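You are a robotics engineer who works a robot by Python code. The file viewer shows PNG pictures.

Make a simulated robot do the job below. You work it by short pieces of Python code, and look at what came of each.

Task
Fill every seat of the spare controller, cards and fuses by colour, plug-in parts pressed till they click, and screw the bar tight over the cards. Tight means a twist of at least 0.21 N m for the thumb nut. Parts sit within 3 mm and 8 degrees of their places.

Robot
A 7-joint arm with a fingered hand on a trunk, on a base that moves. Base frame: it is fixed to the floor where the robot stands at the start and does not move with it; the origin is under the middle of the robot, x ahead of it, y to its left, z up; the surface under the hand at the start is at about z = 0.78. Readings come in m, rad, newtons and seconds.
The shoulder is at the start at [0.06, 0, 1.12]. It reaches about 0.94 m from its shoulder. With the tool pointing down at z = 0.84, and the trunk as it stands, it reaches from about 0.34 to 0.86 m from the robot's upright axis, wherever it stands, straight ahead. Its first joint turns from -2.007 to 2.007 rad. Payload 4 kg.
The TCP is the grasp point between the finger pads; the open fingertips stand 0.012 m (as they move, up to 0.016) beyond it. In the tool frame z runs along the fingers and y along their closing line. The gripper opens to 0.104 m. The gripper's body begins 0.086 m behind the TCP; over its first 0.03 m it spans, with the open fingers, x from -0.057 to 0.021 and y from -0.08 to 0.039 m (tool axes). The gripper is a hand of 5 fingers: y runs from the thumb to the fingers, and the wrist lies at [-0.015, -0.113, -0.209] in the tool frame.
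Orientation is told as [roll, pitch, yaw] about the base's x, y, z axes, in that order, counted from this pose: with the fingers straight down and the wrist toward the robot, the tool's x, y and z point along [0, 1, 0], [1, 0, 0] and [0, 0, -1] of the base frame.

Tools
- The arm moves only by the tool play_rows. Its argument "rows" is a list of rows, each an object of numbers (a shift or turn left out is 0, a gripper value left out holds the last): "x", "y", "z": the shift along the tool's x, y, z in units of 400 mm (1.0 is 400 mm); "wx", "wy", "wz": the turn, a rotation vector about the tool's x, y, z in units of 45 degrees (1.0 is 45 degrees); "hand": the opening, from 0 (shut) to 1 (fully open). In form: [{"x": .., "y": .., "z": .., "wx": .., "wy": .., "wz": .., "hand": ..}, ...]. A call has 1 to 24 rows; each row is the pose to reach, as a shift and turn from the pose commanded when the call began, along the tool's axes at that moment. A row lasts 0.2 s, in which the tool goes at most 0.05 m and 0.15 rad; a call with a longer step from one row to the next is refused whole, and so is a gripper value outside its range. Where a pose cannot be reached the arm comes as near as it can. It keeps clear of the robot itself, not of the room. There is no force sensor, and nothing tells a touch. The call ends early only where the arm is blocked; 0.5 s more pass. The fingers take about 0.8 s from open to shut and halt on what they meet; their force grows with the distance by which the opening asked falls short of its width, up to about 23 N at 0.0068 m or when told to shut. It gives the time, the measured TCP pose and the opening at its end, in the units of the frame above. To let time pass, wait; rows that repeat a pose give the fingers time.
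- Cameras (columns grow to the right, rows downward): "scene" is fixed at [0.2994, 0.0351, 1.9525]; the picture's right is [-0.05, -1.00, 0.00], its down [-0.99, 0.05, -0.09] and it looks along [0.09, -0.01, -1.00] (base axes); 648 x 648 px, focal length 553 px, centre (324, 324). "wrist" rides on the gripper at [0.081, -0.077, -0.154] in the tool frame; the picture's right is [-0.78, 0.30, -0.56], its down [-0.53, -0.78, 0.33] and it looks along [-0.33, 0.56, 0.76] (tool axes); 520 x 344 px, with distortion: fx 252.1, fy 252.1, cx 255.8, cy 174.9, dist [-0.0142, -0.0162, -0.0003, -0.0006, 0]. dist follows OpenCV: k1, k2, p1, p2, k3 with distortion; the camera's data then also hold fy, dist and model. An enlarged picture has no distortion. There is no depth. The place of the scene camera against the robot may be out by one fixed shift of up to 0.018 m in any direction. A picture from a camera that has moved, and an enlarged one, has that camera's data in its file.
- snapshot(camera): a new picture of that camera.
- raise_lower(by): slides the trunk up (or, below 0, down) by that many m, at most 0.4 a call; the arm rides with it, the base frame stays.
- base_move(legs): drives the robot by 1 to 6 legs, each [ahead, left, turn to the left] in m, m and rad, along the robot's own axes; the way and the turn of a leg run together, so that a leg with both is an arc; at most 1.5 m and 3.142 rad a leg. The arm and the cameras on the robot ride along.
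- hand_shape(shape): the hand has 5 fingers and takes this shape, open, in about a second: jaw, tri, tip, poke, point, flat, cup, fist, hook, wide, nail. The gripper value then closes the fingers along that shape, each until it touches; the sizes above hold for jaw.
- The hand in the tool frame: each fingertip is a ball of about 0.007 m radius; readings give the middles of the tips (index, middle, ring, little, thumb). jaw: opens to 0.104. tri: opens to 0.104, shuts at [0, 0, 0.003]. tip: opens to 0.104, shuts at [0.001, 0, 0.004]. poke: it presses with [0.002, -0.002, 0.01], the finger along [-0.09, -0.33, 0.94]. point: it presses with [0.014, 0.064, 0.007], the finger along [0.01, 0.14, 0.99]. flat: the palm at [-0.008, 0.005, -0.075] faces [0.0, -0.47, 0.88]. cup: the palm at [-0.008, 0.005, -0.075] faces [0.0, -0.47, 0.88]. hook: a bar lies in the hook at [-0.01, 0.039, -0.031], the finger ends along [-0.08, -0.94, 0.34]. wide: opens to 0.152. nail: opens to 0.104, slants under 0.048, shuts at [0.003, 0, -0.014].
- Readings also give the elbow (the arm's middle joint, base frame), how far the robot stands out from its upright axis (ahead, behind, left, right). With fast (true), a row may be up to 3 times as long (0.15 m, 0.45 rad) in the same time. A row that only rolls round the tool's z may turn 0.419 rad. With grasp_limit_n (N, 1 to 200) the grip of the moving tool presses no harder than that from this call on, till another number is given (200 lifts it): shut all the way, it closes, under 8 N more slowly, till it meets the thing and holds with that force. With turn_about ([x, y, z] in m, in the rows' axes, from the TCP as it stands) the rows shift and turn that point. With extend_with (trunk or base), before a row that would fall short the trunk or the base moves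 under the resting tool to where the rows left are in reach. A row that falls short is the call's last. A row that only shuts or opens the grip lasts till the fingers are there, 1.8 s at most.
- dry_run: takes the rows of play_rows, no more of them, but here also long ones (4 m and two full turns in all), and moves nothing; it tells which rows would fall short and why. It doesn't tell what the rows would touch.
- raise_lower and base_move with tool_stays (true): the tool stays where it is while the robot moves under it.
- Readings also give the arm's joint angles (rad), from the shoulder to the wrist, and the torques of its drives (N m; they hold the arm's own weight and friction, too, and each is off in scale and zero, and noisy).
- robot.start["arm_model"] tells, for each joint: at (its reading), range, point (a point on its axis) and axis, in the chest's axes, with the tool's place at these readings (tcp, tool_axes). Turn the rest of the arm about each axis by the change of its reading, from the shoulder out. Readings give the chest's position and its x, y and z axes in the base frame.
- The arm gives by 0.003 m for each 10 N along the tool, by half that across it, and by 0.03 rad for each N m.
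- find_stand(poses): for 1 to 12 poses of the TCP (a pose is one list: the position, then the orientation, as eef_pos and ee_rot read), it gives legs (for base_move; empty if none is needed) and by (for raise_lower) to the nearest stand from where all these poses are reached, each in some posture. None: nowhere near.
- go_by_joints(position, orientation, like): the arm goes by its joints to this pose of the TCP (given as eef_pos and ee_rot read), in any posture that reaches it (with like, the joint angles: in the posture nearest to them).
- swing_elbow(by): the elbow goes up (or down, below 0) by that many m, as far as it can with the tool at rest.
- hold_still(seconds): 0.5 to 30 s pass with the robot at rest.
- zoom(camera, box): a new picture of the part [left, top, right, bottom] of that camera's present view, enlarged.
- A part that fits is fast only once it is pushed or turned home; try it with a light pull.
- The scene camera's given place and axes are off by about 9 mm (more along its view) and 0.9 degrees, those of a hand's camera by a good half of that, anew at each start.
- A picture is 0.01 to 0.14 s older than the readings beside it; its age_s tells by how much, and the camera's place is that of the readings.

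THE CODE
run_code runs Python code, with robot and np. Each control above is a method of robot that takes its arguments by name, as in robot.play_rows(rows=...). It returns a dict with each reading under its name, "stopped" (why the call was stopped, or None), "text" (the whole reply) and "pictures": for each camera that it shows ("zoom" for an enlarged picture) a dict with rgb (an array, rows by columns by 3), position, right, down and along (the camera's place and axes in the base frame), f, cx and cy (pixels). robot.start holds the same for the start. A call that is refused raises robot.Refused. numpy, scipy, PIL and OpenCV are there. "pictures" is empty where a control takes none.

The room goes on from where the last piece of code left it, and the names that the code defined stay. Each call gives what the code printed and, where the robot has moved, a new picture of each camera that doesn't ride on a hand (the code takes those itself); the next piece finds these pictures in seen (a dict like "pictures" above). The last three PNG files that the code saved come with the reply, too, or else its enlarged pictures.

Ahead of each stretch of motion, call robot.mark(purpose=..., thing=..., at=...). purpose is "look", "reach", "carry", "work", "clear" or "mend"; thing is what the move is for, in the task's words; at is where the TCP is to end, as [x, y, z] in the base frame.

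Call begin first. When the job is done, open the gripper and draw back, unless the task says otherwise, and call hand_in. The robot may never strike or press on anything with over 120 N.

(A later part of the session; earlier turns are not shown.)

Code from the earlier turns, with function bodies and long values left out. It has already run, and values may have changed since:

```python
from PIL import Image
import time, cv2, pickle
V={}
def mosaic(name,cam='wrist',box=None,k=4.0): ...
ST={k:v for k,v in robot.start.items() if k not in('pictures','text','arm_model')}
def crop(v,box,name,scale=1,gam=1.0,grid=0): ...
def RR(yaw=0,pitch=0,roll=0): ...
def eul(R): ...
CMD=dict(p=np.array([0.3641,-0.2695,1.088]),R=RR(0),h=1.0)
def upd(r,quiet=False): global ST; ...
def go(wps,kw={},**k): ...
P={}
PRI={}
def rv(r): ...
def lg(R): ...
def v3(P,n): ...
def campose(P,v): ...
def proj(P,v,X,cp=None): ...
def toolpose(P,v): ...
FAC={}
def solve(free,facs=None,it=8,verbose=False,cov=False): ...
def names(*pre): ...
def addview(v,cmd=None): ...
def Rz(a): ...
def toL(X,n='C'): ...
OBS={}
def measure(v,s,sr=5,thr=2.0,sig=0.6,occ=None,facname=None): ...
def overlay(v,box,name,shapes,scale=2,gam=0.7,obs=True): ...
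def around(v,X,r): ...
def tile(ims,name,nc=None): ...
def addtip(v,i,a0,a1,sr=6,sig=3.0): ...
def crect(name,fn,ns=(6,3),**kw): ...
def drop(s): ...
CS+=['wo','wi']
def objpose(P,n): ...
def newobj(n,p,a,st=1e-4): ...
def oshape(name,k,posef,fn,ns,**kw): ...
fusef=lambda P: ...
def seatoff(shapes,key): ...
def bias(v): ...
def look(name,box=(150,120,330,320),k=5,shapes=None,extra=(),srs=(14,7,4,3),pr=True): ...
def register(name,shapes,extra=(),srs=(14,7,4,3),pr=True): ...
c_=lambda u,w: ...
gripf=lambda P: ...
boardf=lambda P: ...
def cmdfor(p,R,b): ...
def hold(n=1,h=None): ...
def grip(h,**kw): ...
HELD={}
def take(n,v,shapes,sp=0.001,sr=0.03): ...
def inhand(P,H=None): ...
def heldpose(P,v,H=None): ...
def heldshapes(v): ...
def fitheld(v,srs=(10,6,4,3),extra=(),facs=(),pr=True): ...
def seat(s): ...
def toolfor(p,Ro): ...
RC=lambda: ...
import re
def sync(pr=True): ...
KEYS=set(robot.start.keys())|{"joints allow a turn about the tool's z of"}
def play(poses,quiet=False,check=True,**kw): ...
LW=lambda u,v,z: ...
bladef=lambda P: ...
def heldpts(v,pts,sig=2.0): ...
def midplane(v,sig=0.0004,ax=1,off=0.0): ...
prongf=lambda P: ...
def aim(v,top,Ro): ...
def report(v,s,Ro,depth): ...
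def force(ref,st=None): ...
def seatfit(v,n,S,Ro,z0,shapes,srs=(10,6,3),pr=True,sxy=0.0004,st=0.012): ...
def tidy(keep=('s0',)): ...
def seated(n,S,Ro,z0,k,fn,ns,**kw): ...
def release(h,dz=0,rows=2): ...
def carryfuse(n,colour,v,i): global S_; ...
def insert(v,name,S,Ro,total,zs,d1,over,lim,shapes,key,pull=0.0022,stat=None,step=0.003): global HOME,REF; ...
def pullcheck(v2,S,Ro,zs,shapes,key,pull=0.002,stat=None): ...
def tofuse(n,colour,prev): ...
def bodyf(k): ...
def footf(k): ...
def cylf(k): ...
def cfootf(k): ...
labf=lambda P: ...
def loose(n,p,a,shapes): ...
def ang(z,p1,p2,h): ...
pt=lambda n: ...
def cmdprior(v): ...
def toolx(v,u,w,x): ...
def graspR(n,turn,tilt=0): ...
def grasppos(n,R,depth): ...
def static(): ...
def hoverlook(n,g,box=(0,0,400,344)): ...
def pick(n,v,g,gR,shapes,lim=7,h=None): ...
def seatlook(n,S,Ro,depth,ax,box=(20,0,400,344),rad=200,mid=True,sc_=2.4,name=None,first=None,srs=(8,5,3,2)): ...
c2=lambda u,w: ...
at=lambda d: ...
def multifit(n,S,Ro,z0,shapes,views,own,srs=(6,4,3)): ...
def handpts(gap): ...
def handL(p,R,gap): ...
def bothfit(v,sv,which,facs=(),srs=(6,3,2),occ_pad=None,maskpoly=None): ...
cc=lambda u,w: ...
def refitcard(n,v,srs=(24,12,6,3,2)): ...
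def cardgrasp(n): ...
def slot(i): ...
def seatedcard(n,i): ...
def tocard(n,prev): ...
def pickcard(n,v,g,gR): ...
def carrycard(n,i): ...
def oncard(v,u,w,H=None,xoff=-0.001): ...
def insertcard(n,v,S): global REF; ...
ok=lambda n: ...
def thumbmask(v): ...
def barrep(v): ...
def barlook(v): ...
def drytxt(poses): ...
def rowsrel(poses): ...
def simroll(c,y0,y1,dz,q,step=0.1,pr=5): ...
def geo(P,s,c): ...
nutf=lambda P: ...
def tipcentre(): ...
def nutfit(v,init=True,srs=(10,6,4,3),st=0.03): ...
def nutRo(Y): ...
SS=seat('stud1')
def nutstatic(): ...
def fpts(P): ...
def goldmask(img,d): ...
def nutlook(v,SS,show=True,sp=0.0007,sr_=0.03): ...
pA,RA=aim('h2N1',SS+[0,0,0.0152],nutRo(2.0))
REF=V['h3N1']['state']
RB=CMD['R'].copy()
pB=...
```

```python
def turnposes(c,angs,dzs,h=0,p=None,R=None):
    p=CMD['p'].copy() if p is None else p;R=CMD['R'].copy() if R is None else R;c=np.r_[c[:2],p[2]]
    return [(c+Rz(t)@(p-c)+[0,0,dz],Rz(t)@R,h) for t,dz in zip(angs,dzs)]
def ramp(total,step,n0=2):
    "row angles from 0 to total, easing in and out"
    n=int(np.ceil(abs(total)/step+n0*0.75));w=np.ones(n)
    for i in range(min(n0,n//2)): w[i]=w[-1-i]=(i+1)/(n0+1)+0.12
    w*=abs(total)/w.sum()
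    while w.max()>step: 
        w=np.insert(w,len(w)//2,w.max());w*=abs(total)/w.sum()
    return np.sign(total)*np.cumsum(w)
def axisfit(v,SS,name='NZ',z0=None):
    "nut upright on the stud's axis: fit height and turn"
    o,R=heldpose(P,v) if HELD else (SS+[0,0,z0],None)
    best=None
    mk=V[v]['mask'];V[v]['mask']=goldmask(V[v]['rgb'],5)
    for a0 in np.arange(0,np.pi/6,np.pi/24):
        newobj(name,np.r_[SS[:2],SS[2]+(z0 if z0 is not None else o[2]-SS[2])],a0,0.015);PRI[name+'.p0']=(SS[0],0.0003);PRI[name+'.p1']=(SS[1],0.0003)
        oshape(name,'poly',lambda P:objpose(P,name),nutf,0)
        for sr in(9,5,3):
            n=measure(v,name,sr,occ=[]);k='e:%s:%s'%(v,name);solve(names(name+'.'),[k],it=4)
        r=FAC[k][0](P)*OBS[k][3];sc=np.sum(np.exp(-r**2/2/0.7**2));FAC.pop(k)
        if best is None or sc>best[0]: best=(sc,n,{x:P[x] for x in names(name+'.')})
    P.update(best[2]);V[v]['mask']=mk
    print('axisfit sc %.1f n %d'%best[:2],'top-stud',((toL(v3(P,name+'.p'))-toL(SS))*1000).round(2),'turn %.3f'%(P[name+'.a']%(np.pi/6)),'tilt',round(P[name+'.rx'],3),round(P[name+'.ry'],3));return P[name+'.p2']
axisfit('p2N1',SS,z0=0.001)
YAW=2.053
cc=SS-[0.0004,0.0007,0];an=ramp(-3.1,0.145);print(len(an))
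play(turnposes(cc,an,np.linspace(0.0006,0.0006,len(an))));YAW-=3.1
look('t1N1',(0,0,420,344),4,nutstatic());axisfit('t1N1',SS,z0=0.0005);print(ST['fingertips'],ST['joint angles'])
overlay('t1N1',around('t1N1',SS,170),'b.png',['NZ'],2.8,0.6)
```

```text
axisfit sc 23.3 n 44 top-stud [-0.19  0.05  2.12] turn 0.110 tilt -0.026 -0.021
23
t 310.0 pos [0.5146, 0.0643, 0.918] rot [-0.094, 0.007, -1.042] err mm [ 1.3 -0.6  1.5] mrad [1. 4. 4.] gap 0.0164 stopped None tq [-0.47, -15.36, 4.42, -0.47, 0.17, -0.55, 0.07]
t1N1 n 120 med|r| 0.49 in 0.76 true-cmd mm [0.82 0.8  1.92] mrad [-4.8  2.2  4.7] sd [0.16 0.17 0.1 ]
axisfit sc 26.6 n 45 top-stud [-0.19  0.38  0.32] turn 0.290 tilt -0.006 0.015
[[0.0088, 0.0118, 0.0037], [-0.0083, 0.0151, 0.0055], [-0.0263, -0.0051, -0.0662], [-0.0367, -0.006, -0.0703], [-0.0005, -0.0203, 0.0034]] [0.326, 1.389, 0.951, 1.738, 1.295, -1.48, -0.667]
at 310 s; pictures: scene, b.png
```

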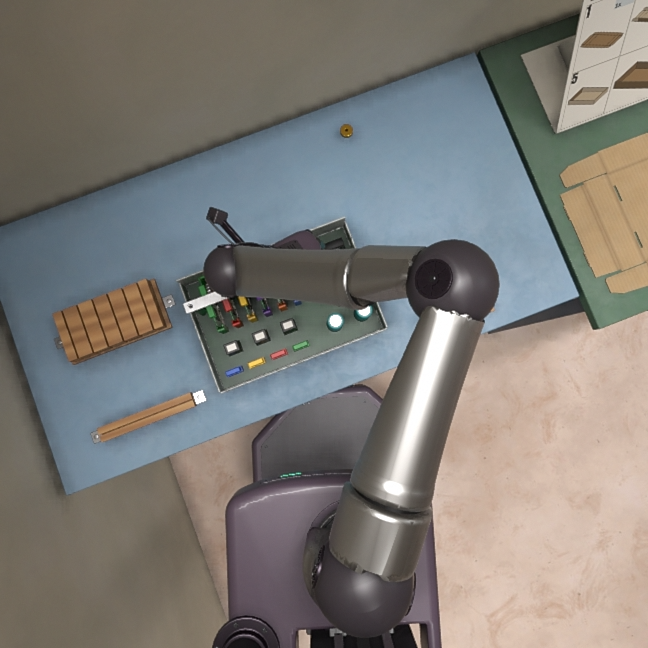

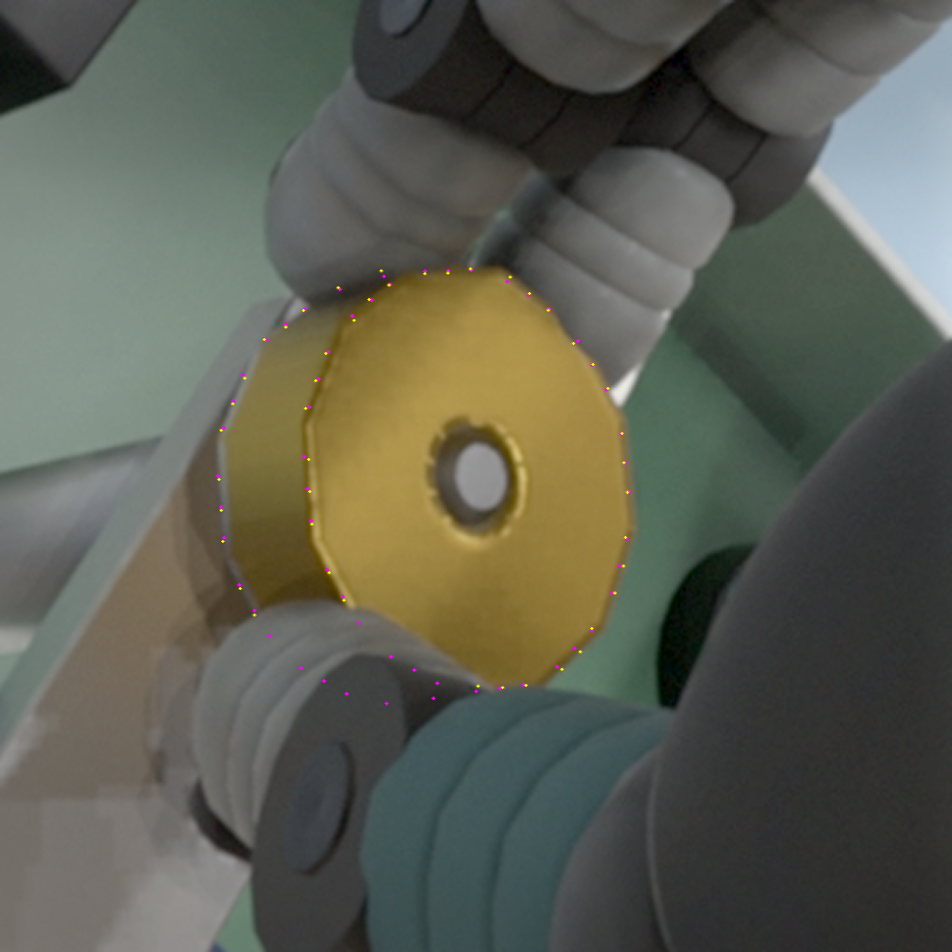

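```python
def studrise(v,SS,name='NZ',show=None):
    "height of the stud's flat tip over the nut's top face, from one picture"
    o=v3(P,name+'.p');c=proj(P,v,o[None])[0];e=proj(P,v,(o+[0,0,0.001])[None])[0]-c
    img=V[v]['rgb'].astype(np.float32);best=None
    cp=campose(P,v);a_=np.linspace(0,2*np.pi,40,endpoint=False);ring=np.c_[np.cos(a_),np.sin(a_),0*a_]
    from scipy.ndimage import map_coordinates as mc
    G=cv2.GaussianBlur(img,(0,0),0.7)
    for dz in np.arange(-0.003,0.007,0.00005):
        A1=proj(P,v,o+[0,0,dz]+ring*0.00175,cp);A2=proj(P,v,o+[0,0,dz]+ring*0.0025,cp)
        d=np.sqrt(sum((mc(G[...,k],[A1[:,1]-0.5,A1[:,0]-0.5],order=1)-mc(G[...,k],[A2[:,1]-0.5,A2[:,0]-0.5],order=1))**2 for k in range(3)))
        inner=np.vstack([proj(P,v,o+[0,0,dz]+ring*r_,cp) for r_ in(0.0008,0.0017)]);sdv=np.mean([mc(G[...,k],[inner[:,1]-0.5,inner[:,0]-0.5],order=1).std() for k in range(3)])
        sc=np.mean(np.sqrt(d))**2-2*sdv
        if best is None or sc>best[0]: best=(sc,dz)
    print('stud tip over nut top %.2f mm (score %.1f)'%(best[1]*1000,best[0]))
    b=[int(x) for x in around(v,o,110)];im=crop(v,b,None,4,0.6);A=(proj(P,v,o+[0,0,best[1]]+ring[::3]*0.0021)-b[:2])*4
    for x in A: cv2.circle(im,(int(x[0]),int(x[1])),1,(255,0,255),-1)
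    if show: Image.fromarray(im).save(show)
    return best[1],im
ims=[]
for v_ in('p2N1','t1N1'):
    axisfit(v_,SS,z0=0.001);ims.append(studrise(v_,SS)[1])
an=ramp(-2.95,0.145)
play(turnposes(cc,an,np.linspace(0,-0.0004,len(an))));YAW-=2.95
look('t2N1',(0,0,420,344),4,nutstatic());axisfit('t2N1',SS,z0=0.0);ims.append(studrise('t2N1',SS)[1]);print(ST['fingertips'],ST['joint angles'])
tile([cv2.resize(x,None,fx=0.6,fy=0.6,interpolation=cv2.INTER_AREA) for x in ims],'b.png',3)
```

```text
axisfit sc 23.3 n 44 top-stud [-0.19  0.05  2.12] turn 0.110 tilt -0.026 -0.021
stud tip over nut top -0.30 mm (score 32.5)
axisfit sc 26.5 n 46 top-stud [-0.5   0.34  0.72] turn 0.279 tilt -0.005 -0.005
stud tip over nut top 0.40 mm (score 104.5)
t 315.0 pos [0.5076, 0.0648, 0.9178] rot [-0.089, 0.003, 2.286] err mm [1.3 0.3 1.7] mrad [-0.  3. -1.] gap 0.0179 stopped None tq [0.64, -18.36, 5.81, -0.42, 0.4, -0.11, 0.06]
t2N1 n 254 med|r| 0.50 in 0.78 true-cmd mm [-0.06  0.46  1.69] mrad [0.3 5.  1. ] sd [0.15 0.2  0.11]
axisfit sc 25.6 n 46 top-stud [-0.03 -0.05  0.87] turn 0.344 tilt -0.017 -0.018
stud tip over nut top 0.55 mm (score 26.6)
[[0.0088, 0.0118, 0.0037], [-0.0093, 0.015, 0.004], [-0.0263, -0.0051, -0.0662], [-0.0367, -0.006, -0.0703], [-0.0005, -0.0203, 0.0034]] [0.728, 1.623, 1.206, 1.414, 2.267, -1.22, 1.267]
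at 315 s; pictures: scene, b.png
```

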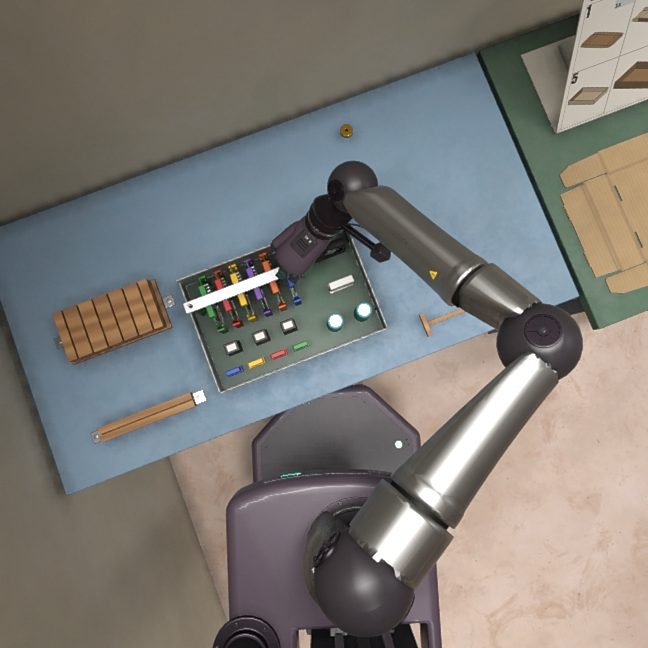

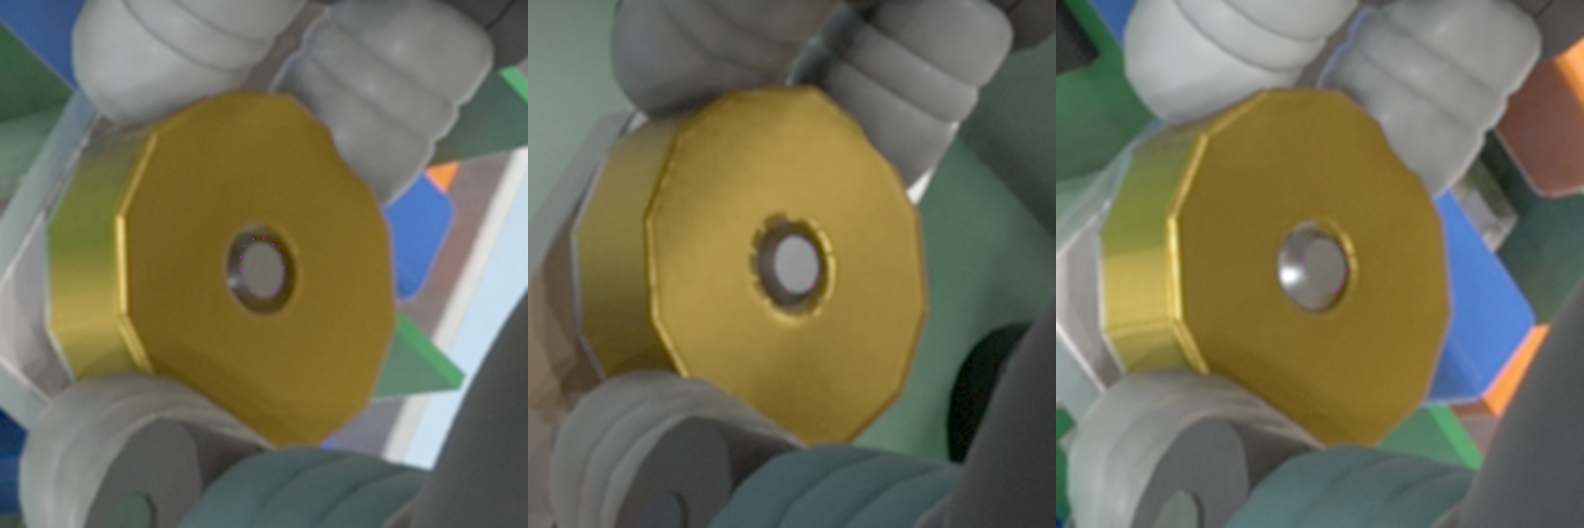

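```python
def roll(total,step,h=None,dz=0.0,check=True,**kw):
    "turn about the vertical (the tool is upright); total>0 is anticlockwise from above"
    global YAW
    an=ramp(total,step);n=len(an);zs=dz*np.abs(an)/abs(total);nc=int(np.ceil(n/24));cuts=np.linspace(0,n,nc+1).round().astype(int)
    if check:
        t=robot.dry_run(rows=[dict(wz=float(-x/(np.pi/4))) for x in np.linspace(0,total,21)[1:]])['text']
        if 'every row is in reach' not in t: raise RuntimeError(t)
    for i,j in zip(cuts[:-1],cuts[1:]):
        a0=an[i-1] if i else 0;z0=zs[i-1] if i else 0
        rows=[dict(wz=float(-(x-a0)/(np.pi/4)),z=float(-(z-z0)/0.4),**({} if h is None else dict(hand=h))) for x,z in zip(an[i:j],zs[i:j])]
        r=robot.play_rows(rows=rows,**kw)
        CMD['p']=CMD['p']+CMD['R']@[0,0,-(zs[j-1]-z0)];CMD['R']=CMD['R']@Rz(-(an[j-1]-a0));YAW+=an[j-1]-a0
        if h is not None: CMD['h']=h
        upd(r,False);ex={k:x for k,x in r.items() if k not in KEYS}
        if ex: print(ex)
        if r['stopped'] or any('reach' in k or 'block' in k for k in ex): sync();raise RuntimeError(str(r['stopped']))
    return r
def flatyaw(near,a): return near+((a+np.pi/12-near+np.pi/12)%(np.pi/6)-np.pi/12)
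print(YAW,eul(CMD['R']))
ztop=P['NZ.p2'];aN=P['NZ.a'];BI=np.array([0.0003,0.0006,0.0008])
pc_=np.r_[SS[:2],ztop-0.0002]-BI
HELD.clear();robot.mark(purpose='work',thing='thumb nut',at=pc_.tolist())
play([(CMD['p']+[0,0,0.001],CMD['R'].copy(),0.45),(CMD['p']*0.5+pc_*0.5+[0,0,0.001],rv(lg(RR(YAW)@CMD['R'].T)*0.5)@CMD['R'],0.45),(pc_+[0,0,0.001],RR(YAW),0.45)])
Y1=flatyaw(2.9,aN);roll(Y1-YAW,0.33,0.45,dz=-0.001)
look('r1N1',(0,0,420,344),4,nutstatic());axisfit('r1N1',SS,z0=0.0005);studrise('r1N1',SS)
p_,R_=toolpose(P,'r1N1');print('nut in tool',(R_.T@(v3(P,'NZ.p')-p_)*1000).round(2),YAW,ST['joint angles'])
overlay('r1N1',around('r1N1',SS,260),'b.png',['NZ'],2,0.6)
```

```text
-3.9970000000000003 [-0.0912  0.0046  2.2868]
t 316.2 pos [0.5109, 0.064, 0.9215] rot [0.0, -0.002, 2.284] err mm [ 1.  -1.1  2.2] mrad [ 2.  1. -2.] gap 0.0477 stopped None tq [-0.05, -18.69, 6.41, 0.26, 0.75, -0.13, 0.09]
t 321.2 pos [0.5105, 0.0633, 0.9185] rot [-0.004, -0.003, 2.7] err mm [ 0.6 -1.8  0.2] mrad [ 5.  1. -0.] gap 0.0474 stopped None tq [-0.35, -19.86, 4.24, -3.07, 0.61, 0.57, 0.06]
r1N1 n 196 med|r| 0.32 in 0.87 true-cmd mm [-0.36 -0.48  0.74] mrad [5.6 3.  0.8] sd [0.13 0.14 0.08]
axisfit sc 33.7 n 53 top-stud [0.35 0.01 1.35] turn 0.394 tilt -0.025 -0.008
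stud tip over nut top 0.05 mm (score 30.3)
nut in tool [-1.02 -0.38 -0.75] 2.7001027293764213 [0.349, 1.356, 0.712, 1.227, -0.403, 1.323, -2.4]
at 321 s; pictures: scene, b.png
```

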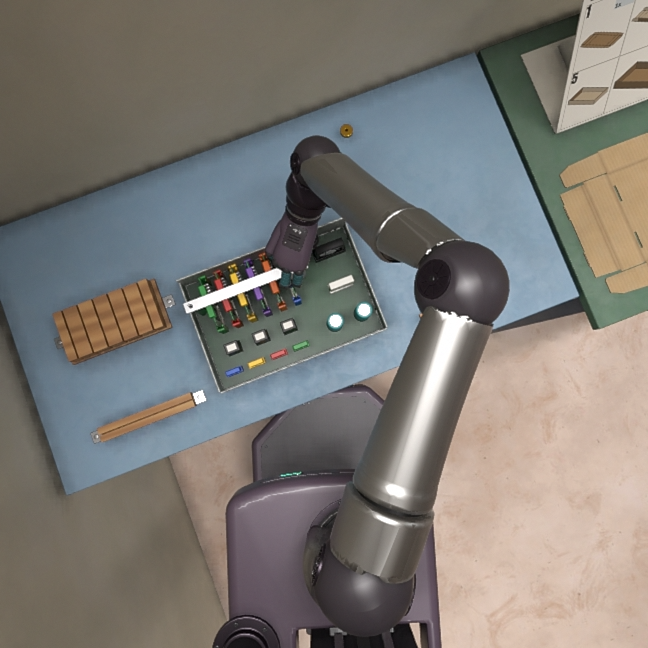

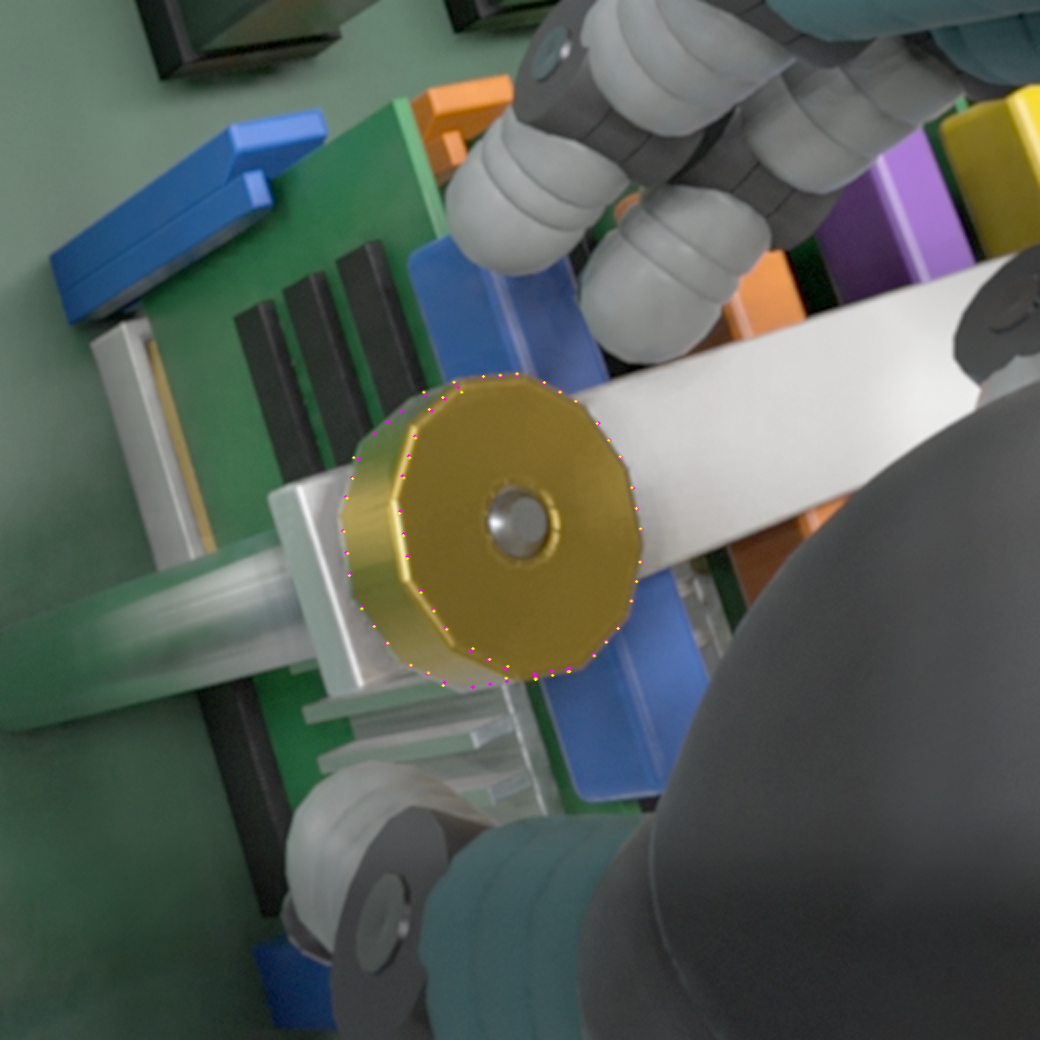

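```python
def nutcheck(v,z0=0.0):
    look(v,(0,0,420,344),4,nutstatic());axisfit(v,SS,z0=z0);studrise(v,SS)
    p_,R_=toolpose(P,v);print('nut in tool',(R_.T@(v3(P,'NZ.p')-p_)*1000).round(2),'yaw %.2f'%YAW,'nut-hand %.3f'%((P['NZ.a']+np.pi/12-eul(R_)[2]+np.pi/12)%(np.pi/6)-np.pi/12),ST['fingertips'][0],ST['fingertips'][1],ST['fingertips'][4])
    tidy();return crop(v,around(v,v3(P,'NZ.p'),130),None,3,0.6)
grip(0.0,grasp_limit_n=8);i0=nutcheck('g2N1',0.0008)
roll(-6.6,0.2,0.0,dz=-0.001);i1=nutcheck('t3N1',-0.0003)
tile([i0,i1],'b.png',2)
```

```text
t 323.2 pos [0.5099, 0.0654, 0.9175] rot [-0.001, -0.003, 2.696] err mm [-0.   0.3 -0.8] mrad [ 2.  2. -4.] gap 0.0213 stopped None tq [0.29, -21.42, 4.49, -3.1, 0.48, 0.77, 0.12]
tips [0.0075, 0.0159, 0.0041] [-0.0089, 0.0167, 0.004] [0.0003, -0.019, 0.003]
g2N1 n 207 med|r| 0.36 in 0.86 true-cmd mm [-0.3   0.48 -0.39] mrad [ 4.5  3.2 -2.5] sd [0.14 0.15 0.09]
axisfit sc 31.2 n 47 top-stud [0.43 0.07 1.39] turn 0.407 tilt -0.03 -0.003
stud tip over nut top 0.05 mm (score 30.3)
nut in tool [-0.11 -0.83 -1.91] yaw 2.70 nut-hand 0.066 [0.0075, 0.0159, 0.0041] [-0.0089, 0.0167, 0.004] [0.0003, -0.019, 0.003]
t 327.3 pos [0.5099, 0.0652, 0.9175] rot [0.0, 0.0, -0.699] err mm [-0.   0.1 -0.3] mrad [ 0.  0. -1.] gap 0.0203 stopped None tq [-0.8, -16.63, 5.61, -0.69, -0.49, -0.62, 0.17]
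t 331.1 pos [0.5102, 0.0658, 0.9171] rot [0.006, -0.004, 2.383] err mm [ 0.3  0.7 -0.2] mrad [-2.  7. -0.] gap 0.0185 stopped None tq [1.32, -18.89, 5.61, -0.32, 0.37, -0.63, 0.2]
t3N1 n 203 med|r| 0.33 in 0.91 true-cmd mm [0.04 0.94 0.23] mrad [-1.4  8.5  2.1] sd [0.16 0.17 0.08]
axisfit sc 30.5 n 45 top-stud [0.23 0.07 0.01] turn 0.159 tilt -0.027 -0.0
stud tip over nut top 1.25 mm (score 36.2)
nut in tool [ 0.11 -0.65 -0.92] yaw -3.90 nut-hand 0.130 [0.0091, 0.0165, 0.0036] [-0.0099, 0.0153, 0.0036] [-0.0003, -0.019, 0.0028]
at 331 s; pictures: scene, b.png
```

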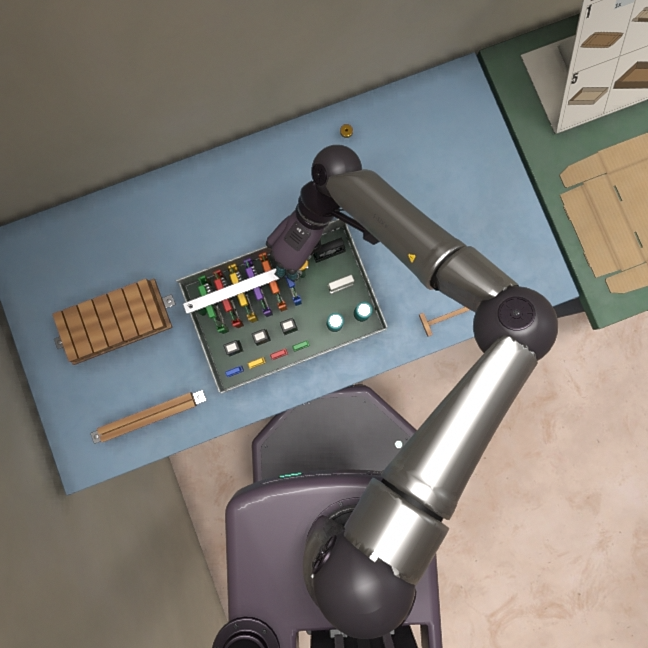

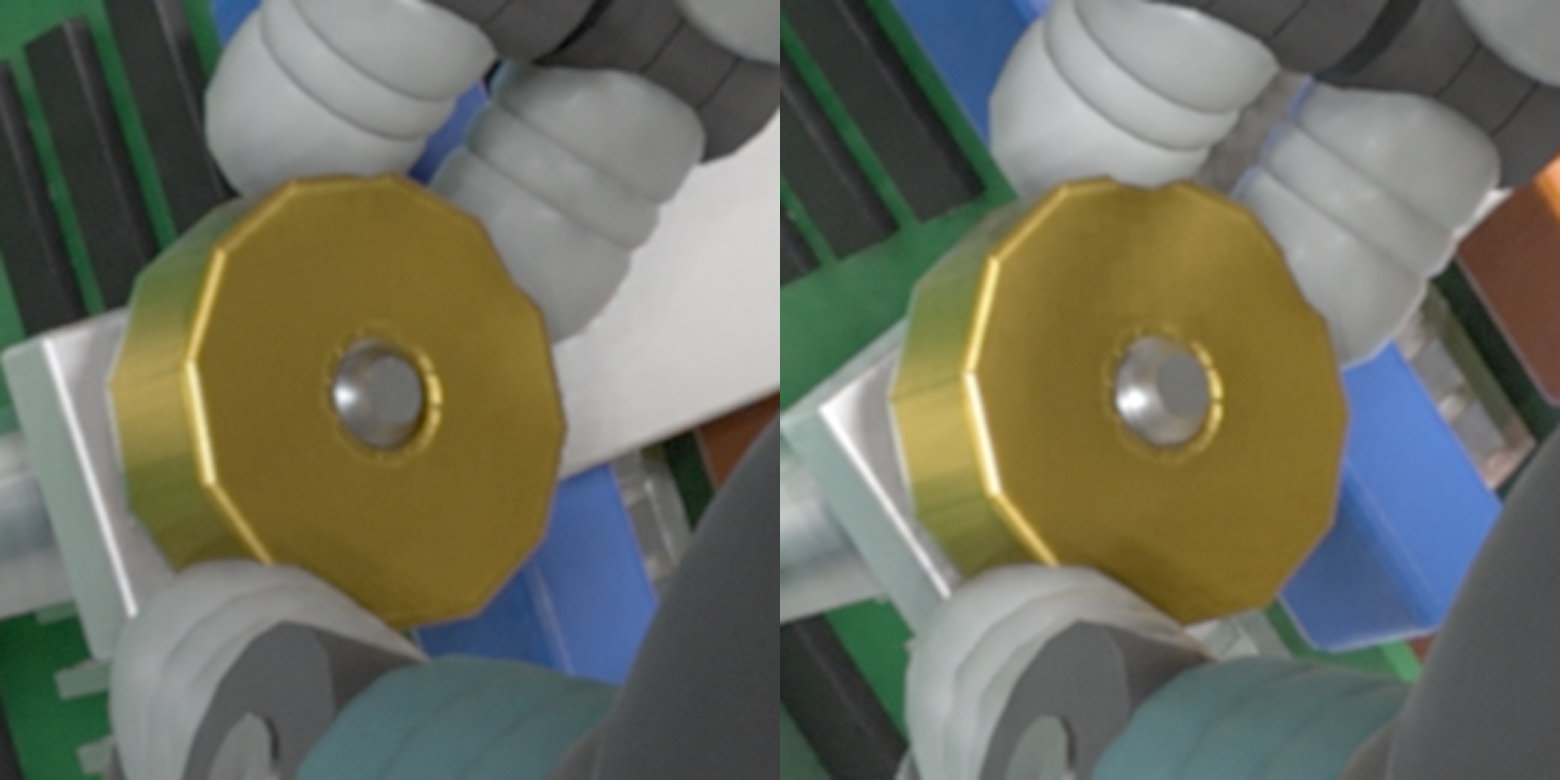

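```python
def rewind(Y,lift=0.0015,down=0.0):
    play([(CMD['p']+[0,0,lift*0.6],CMD['R'].copy(),0.45),(CMD['p']+[0,0,lift],CMD['R'].copy(),0.45)],check=False)
    roll(Y-YAW,0.33,0.45,dz=-lift-down)
rewind(flatyaw(2.85,P['NZ.a']),down=-0.0004)
grip(0.0,grasp_limit_n=8);i0=nutcheck('g3N1',-0.0002)
roll(-3.3,0.2,0.0,dz=-0.0006);i1=nutcheck('t4N1',-0.0008)
roll(-3.4,0.2,0.0,dz=-0.0006);i2=nutcheck('t5N1',-0.0014)
tile([cv2.resize(x,None,fx=0.75,fy=0.75,interpolation=cv2.INTER_AREA) for x in(i0,i1,i2)],'b.png',3)
```

```text
t 332.6 pos [0.5101, 0.0643, 0.919] rot [0.005, -0.003, 2.387] err mm [ 0.2 -0.8  0.2] mrad [-2.  6.  4.] gap 0.0474 stopped None tq [-0.03, -19.24, 6.64, -0.01, 0.83, -0.3, 0.09]
t 337.8 pos [0.5108, 0.0647, 0.9177] rot [0.002, -0.001, 3.042] err mm [ 0.9 -0.4  0. ] mrad [-2.  1.  3.] gap 0.0474 stopped None tq [0.41, -20.38, 4.07, -2.93, 0.39, 0.68, 0.06]
t 339.4 pos [0.5106, 0.0649, 0.9176] rot [0.001, -0.005, 3.038] err mm [ 0.7 -0.2 -0.1] mrad [-0.  5. -1.] gap 0.0197 stopped None tq [-0.39, -21.81, 4.64, -3.29, 0.48, 0.6, 0.03]
tips [0.0092, 0.0149, 0.0047] [-0.0088, 0.0155, 0.0041] [-0.0001, -0.0199, 0.0032]
g3N1 n 206 med|r| 0.34 in 0.86 true-cmd mm [-0.15 -0.34 -1.  ] mrad [ 2.3  9.2 -0.2] sd [0.13 0.14 0.1 ]
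axisfit sc 30.9 n 45 top-stud [ 0.16  0.23 -1.28] turn 0.173 tilt -0.023 0.003
stud tip over nut top 1.20 mm (score 25.5)
nut in tool [-0.93 -0.62 -0.46] yaw 3.04 nut-hand 0.015 [0.0092, 0.0149, 0.0047] [-0.0088, 0.0155, 0.0041] [-0.0001, -0.0199, 0.0032]
t 343.8 pos [0.5107, 0.0659, 0.9175] rot [0.001, 0.002, -0.27] err mm [0.8 0.8 0.4] mrad [ 1.  2. -9.] gap 0.0197 stopped None tq [1.36, -15.58, 2.25, 0.62, 0.47, -1.38, -0.1]
t4N1 n 159 med|r| 0.39 in 0.82 true-cmd mm [0.67 0.29 0.13] mrad [ 0.8  0.6 -6.6] sd [0.11 0.2  0.12]
axisfit sc 30.8 n 43 top-stud [-0.77  0.26  0.07] turn 0.063 tilt -0.004 0.015
stud tip over nut top 2.45 mm (score 16.7)
nut in tool [ 0.98 -0.65 -1.27] yaw -0.26 nut-hand 0.069 [0.0089, 0.0156, 0.0039] [-0.0088, 0.0155, 0.0041] [0.0008, -0.0188, 0.0032]
t 348.0 pos [0.5092, 0.0653, 0.9171] rot [0.004, -0.004, 2.623] err mm [-0.7  0.2  0.6] mrad [-1.  5.  1.] gap 0.0192 stopped None tq [-0.38, -18.86, 6.82, -0.32, 0.83, 0.03, 0.06]
t5N1 n 197 med|r| 0.38 in 0.87 true-cmd mm [-1.08 -0.24  0.4 ] mrad [-2.1  7.9  3.3] sd [0.14 0.15 0.09]
axisfit sc 25.9 n 38 top-stud [ 0.14  0.17 -1.11] turn 0.469 tilt -0.024 0.004
stud tip over nut top 2.30 mm (score 19.4)
nut in tool [-1.45 -1.   -0.43] yaw -3.66 nut-hand 0.201 [0.0093, 0.0144, 0.0032] [-0.0088, 0.0155, 0.0041] [-0.0005, -0.0196, 0.0031]
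at 348 s; pictures: scene, b.png
```

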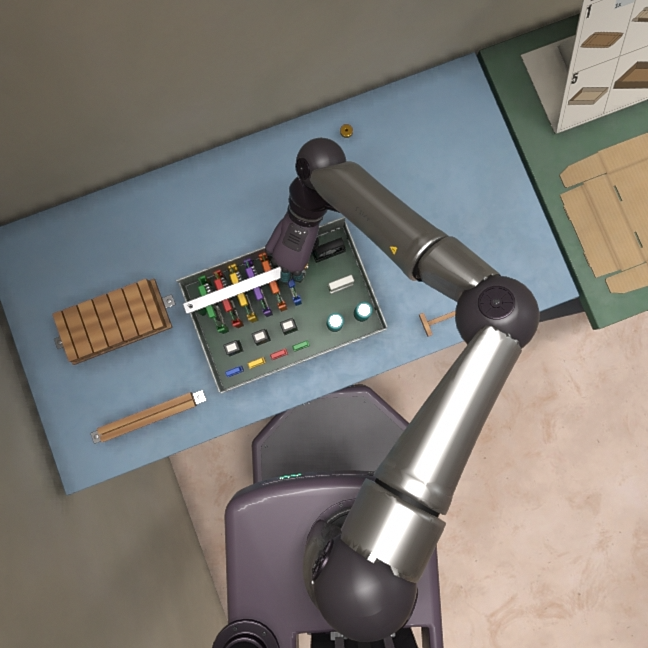

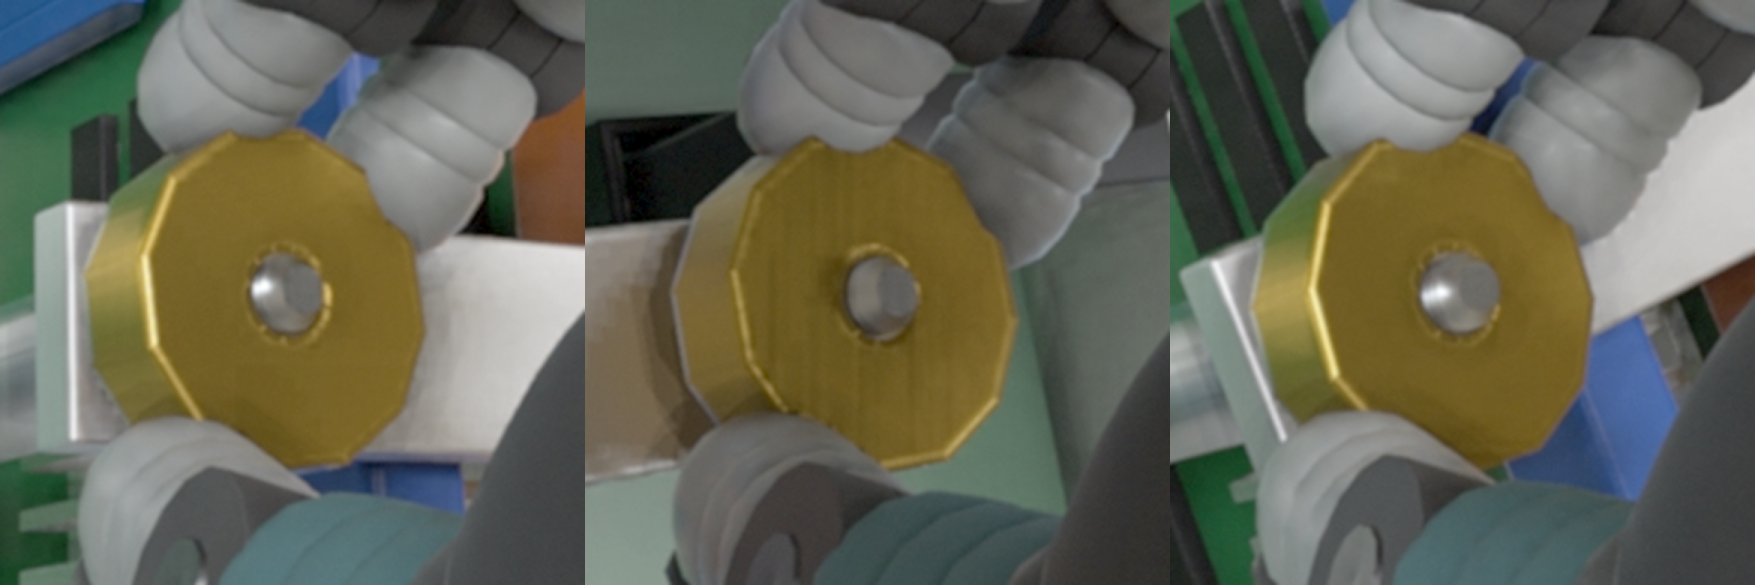

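```python
def tips3(): return np.array(ST['fingertips'])[[0,1,4]]
def loaded():
    t=tips3();return (t[0,0]+t[1,0])/2-t[2,0]
rewind(flatyaw(2.9,P['NZ.a']),down=0.0003)
grip(0.0,grasp_limit_n=8);i0=nutcheck('g4N1',-0.0014);print('shear',loaded())
roll(-3.3,0.2,0.0,dz=-0.0005);i1=nutcheck('t6N1',-0.002);print('shear',loaded())
ims=[i0,i1]
if abs(loaded())<0.003:
    roll(-3.4,0.2,0.0,dz=-0.0005);ims.append(nutcheck('t7N1',-0.0025));print('shear',loaded())
tile([cv2.resize(x,None,fx=0.75,fy=0.75,interpolation=cv2.INTER_AREA) for x in ims],'b.png',3)
```

```text
t 349.7 pos [0.5093, 0.0655, 0.9175] rot [0.003, -0.004, 2.623] err mm [-0.6  0.4 -0.5] mrad [-1.  5.  1.] gap 0.0473 stopped None tq [0.07, -19.66, 6.46, -0.19, 0.72, -0.43, 0.08]
t 354.6 pos [0.5106, 0.0642, 0.9163] rot [0.0, -0.003, 2.828] err mm [ 0.7 -0.9  0.1] mrad [1. 3. 2.] gap 0.0473 stopped None tq [-0.46, -20.29, 4.08, -2.85, 0.47, 0.74, 0.06]
t 357.0 pos [0.5103, 0.0637, 0.9161] rot [-0.003, -0.004, 2.822] err mm [ 0.4 -1.4 -0.1] mrad [ 4.  3. -4.] gap 0.0185 stopped None tq [1.07, -20.56, 3.03, -3.06, -0.08, 0.73, 0.07]
tips [0.0095, 0.015, 0.0057] [-0.009, 0.0163, 0.0033] [-0.0006, -0.0196, 0.0026]
g4N1 n 191 med|r| 0.31 in 0.91 true-cmd mm [-0.46  0.04  0.19] mrad [ 2.3  3.5 -2. ] sd [0.14 0.15 0.09]
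axisfit sc 29.5 n 48 top-stud [ 0.33  0.01 -0.82] turn 0.458 tilt -0.029 -0.003
stud tip over nut top 2.30 mm (score 21.1)
nut in tool [-0.51 -0.75 -1.23] yaw 2.83 nut-hand -0.009 [0.0095, 0.015, 0.0057] [-0.009, 0.0163, 0.0033] [-0.0006, -0.0196, 0.0026]
shear 0.0008500000000000002
t 361.3 pos [0.5111, 0.066, 0.9152] rot [0.001, -0.001, -0.474] err mm [ 1.2  0.9 -0.5] mrad [ 0. -1.  0.] gap 0.0187 stopped None tq [0.85, -15.83, 3.04, 0.31, 0.23, -1.28, -0.06]
t6N1 n 157 med|r| 0.45 in 0.82 true-cmd mm [ 1.32  0.66 -0.04] mrad [1.6 0.5 1. ] sd [0.12 0.19 0.11]
axisfit sc 27.5 n 43 top-stud [-0.03  0.09 -2.34] turn 0.421 tilt 0.02 -0.002
stud tip over nut top 3.50 mm (score 19.0)
nut in tool [-0.43 -0.84 -0.43] yaw -0.47 nut-hand 0.109 [0.0104, 0.0143, 0.0043] [-0.0086, 0.0148, 0.0028] [0.0014, -0.0192, 0.0029]
shear -0.0005000000000000002
t 365.6 pos [0.5088, 0.0644, 0.9152] rot [0.004, -0.001, 2.408] err mm [-1.1 -0.7  0. ] mrad [-2.  3. -1.] gap 0.0186 stopped None tq [0.32, -19.79, 6.61, -0.62, 0.44, 0.34, 0.04]
t7N1 n 152 med|r| 0.45 in 0.77 true-cmd mm [ 1.    0.81 -0.38] mrad [-8.  11.9 -2.1] sd [0.23 0.21 0.1 ]
axisfit sc 12.0 n 22 top-stud [ 0.4   0.34 -1.56] turn 0.182 tilt 0.005 -0.001
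stud tip over nut top 2.25 mm (score -6.7)
nut in tool [ 0.56 -0.13 -2.05] yaw -3.87 nut-hand 0.132 [0.0098, 0.014, 0.0045] [-0.0098, 0.0161, 0.003] [-0.0012, -0.0189, 0.003]
shear 0.0012
at 366 s; pictures: scene, b.png
```

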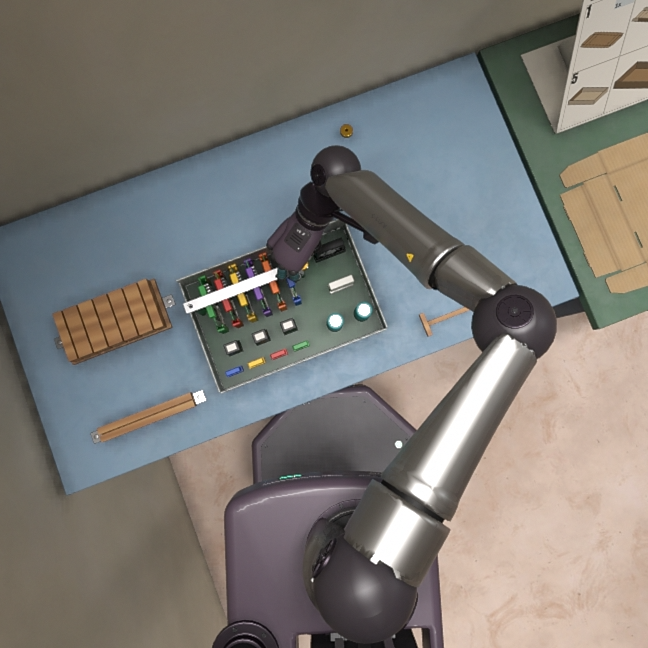

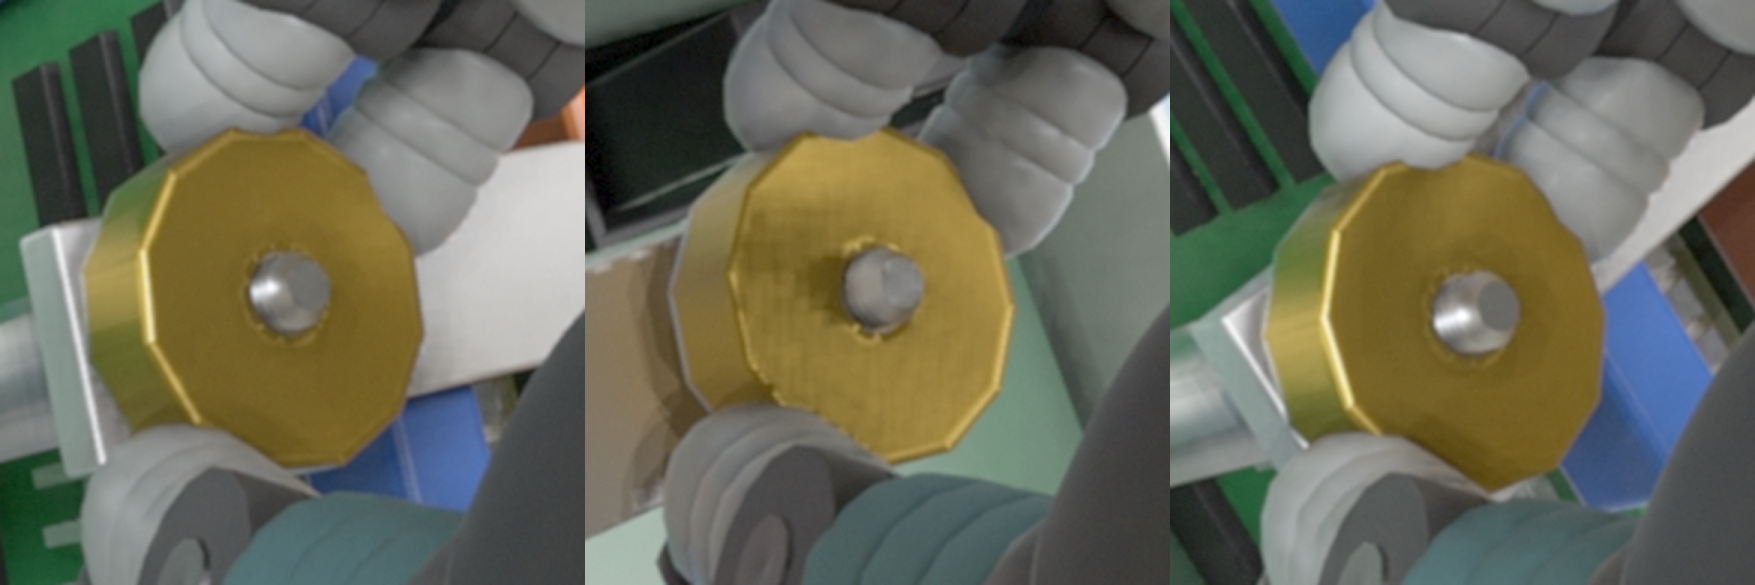

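```python
overlay('t7N1',(0,0,1680,1376),'a.png',nutstatic(),0.85)
mosaic('sQ','scene',[160,220,400,400],6);addview('sQ');overlay('sQ',(0,0,1440,1080),'b.png',CS+['BZ'],0.95,0.9)
print(ST['joint torques'],V['t3N1']['state']['joint torques'],V['t3N1']['state']['joint angles'],ST['joint angles'])
```

```text
[0.32, -19.79, 6.61, -0.62, 0.44, 0.34, 0.04] [1.32, -18.89, 5.61, -0.32, 0.37, -0.63, 0.2] [0.625, 1.635, 1.199, 1.29, 2.269, -1.361, 1.236] [0.614, 1.653, 1.187, 1.274, 2.255, -1.36, 1.208]
at 366 s; pictures: a.png, b.png
```

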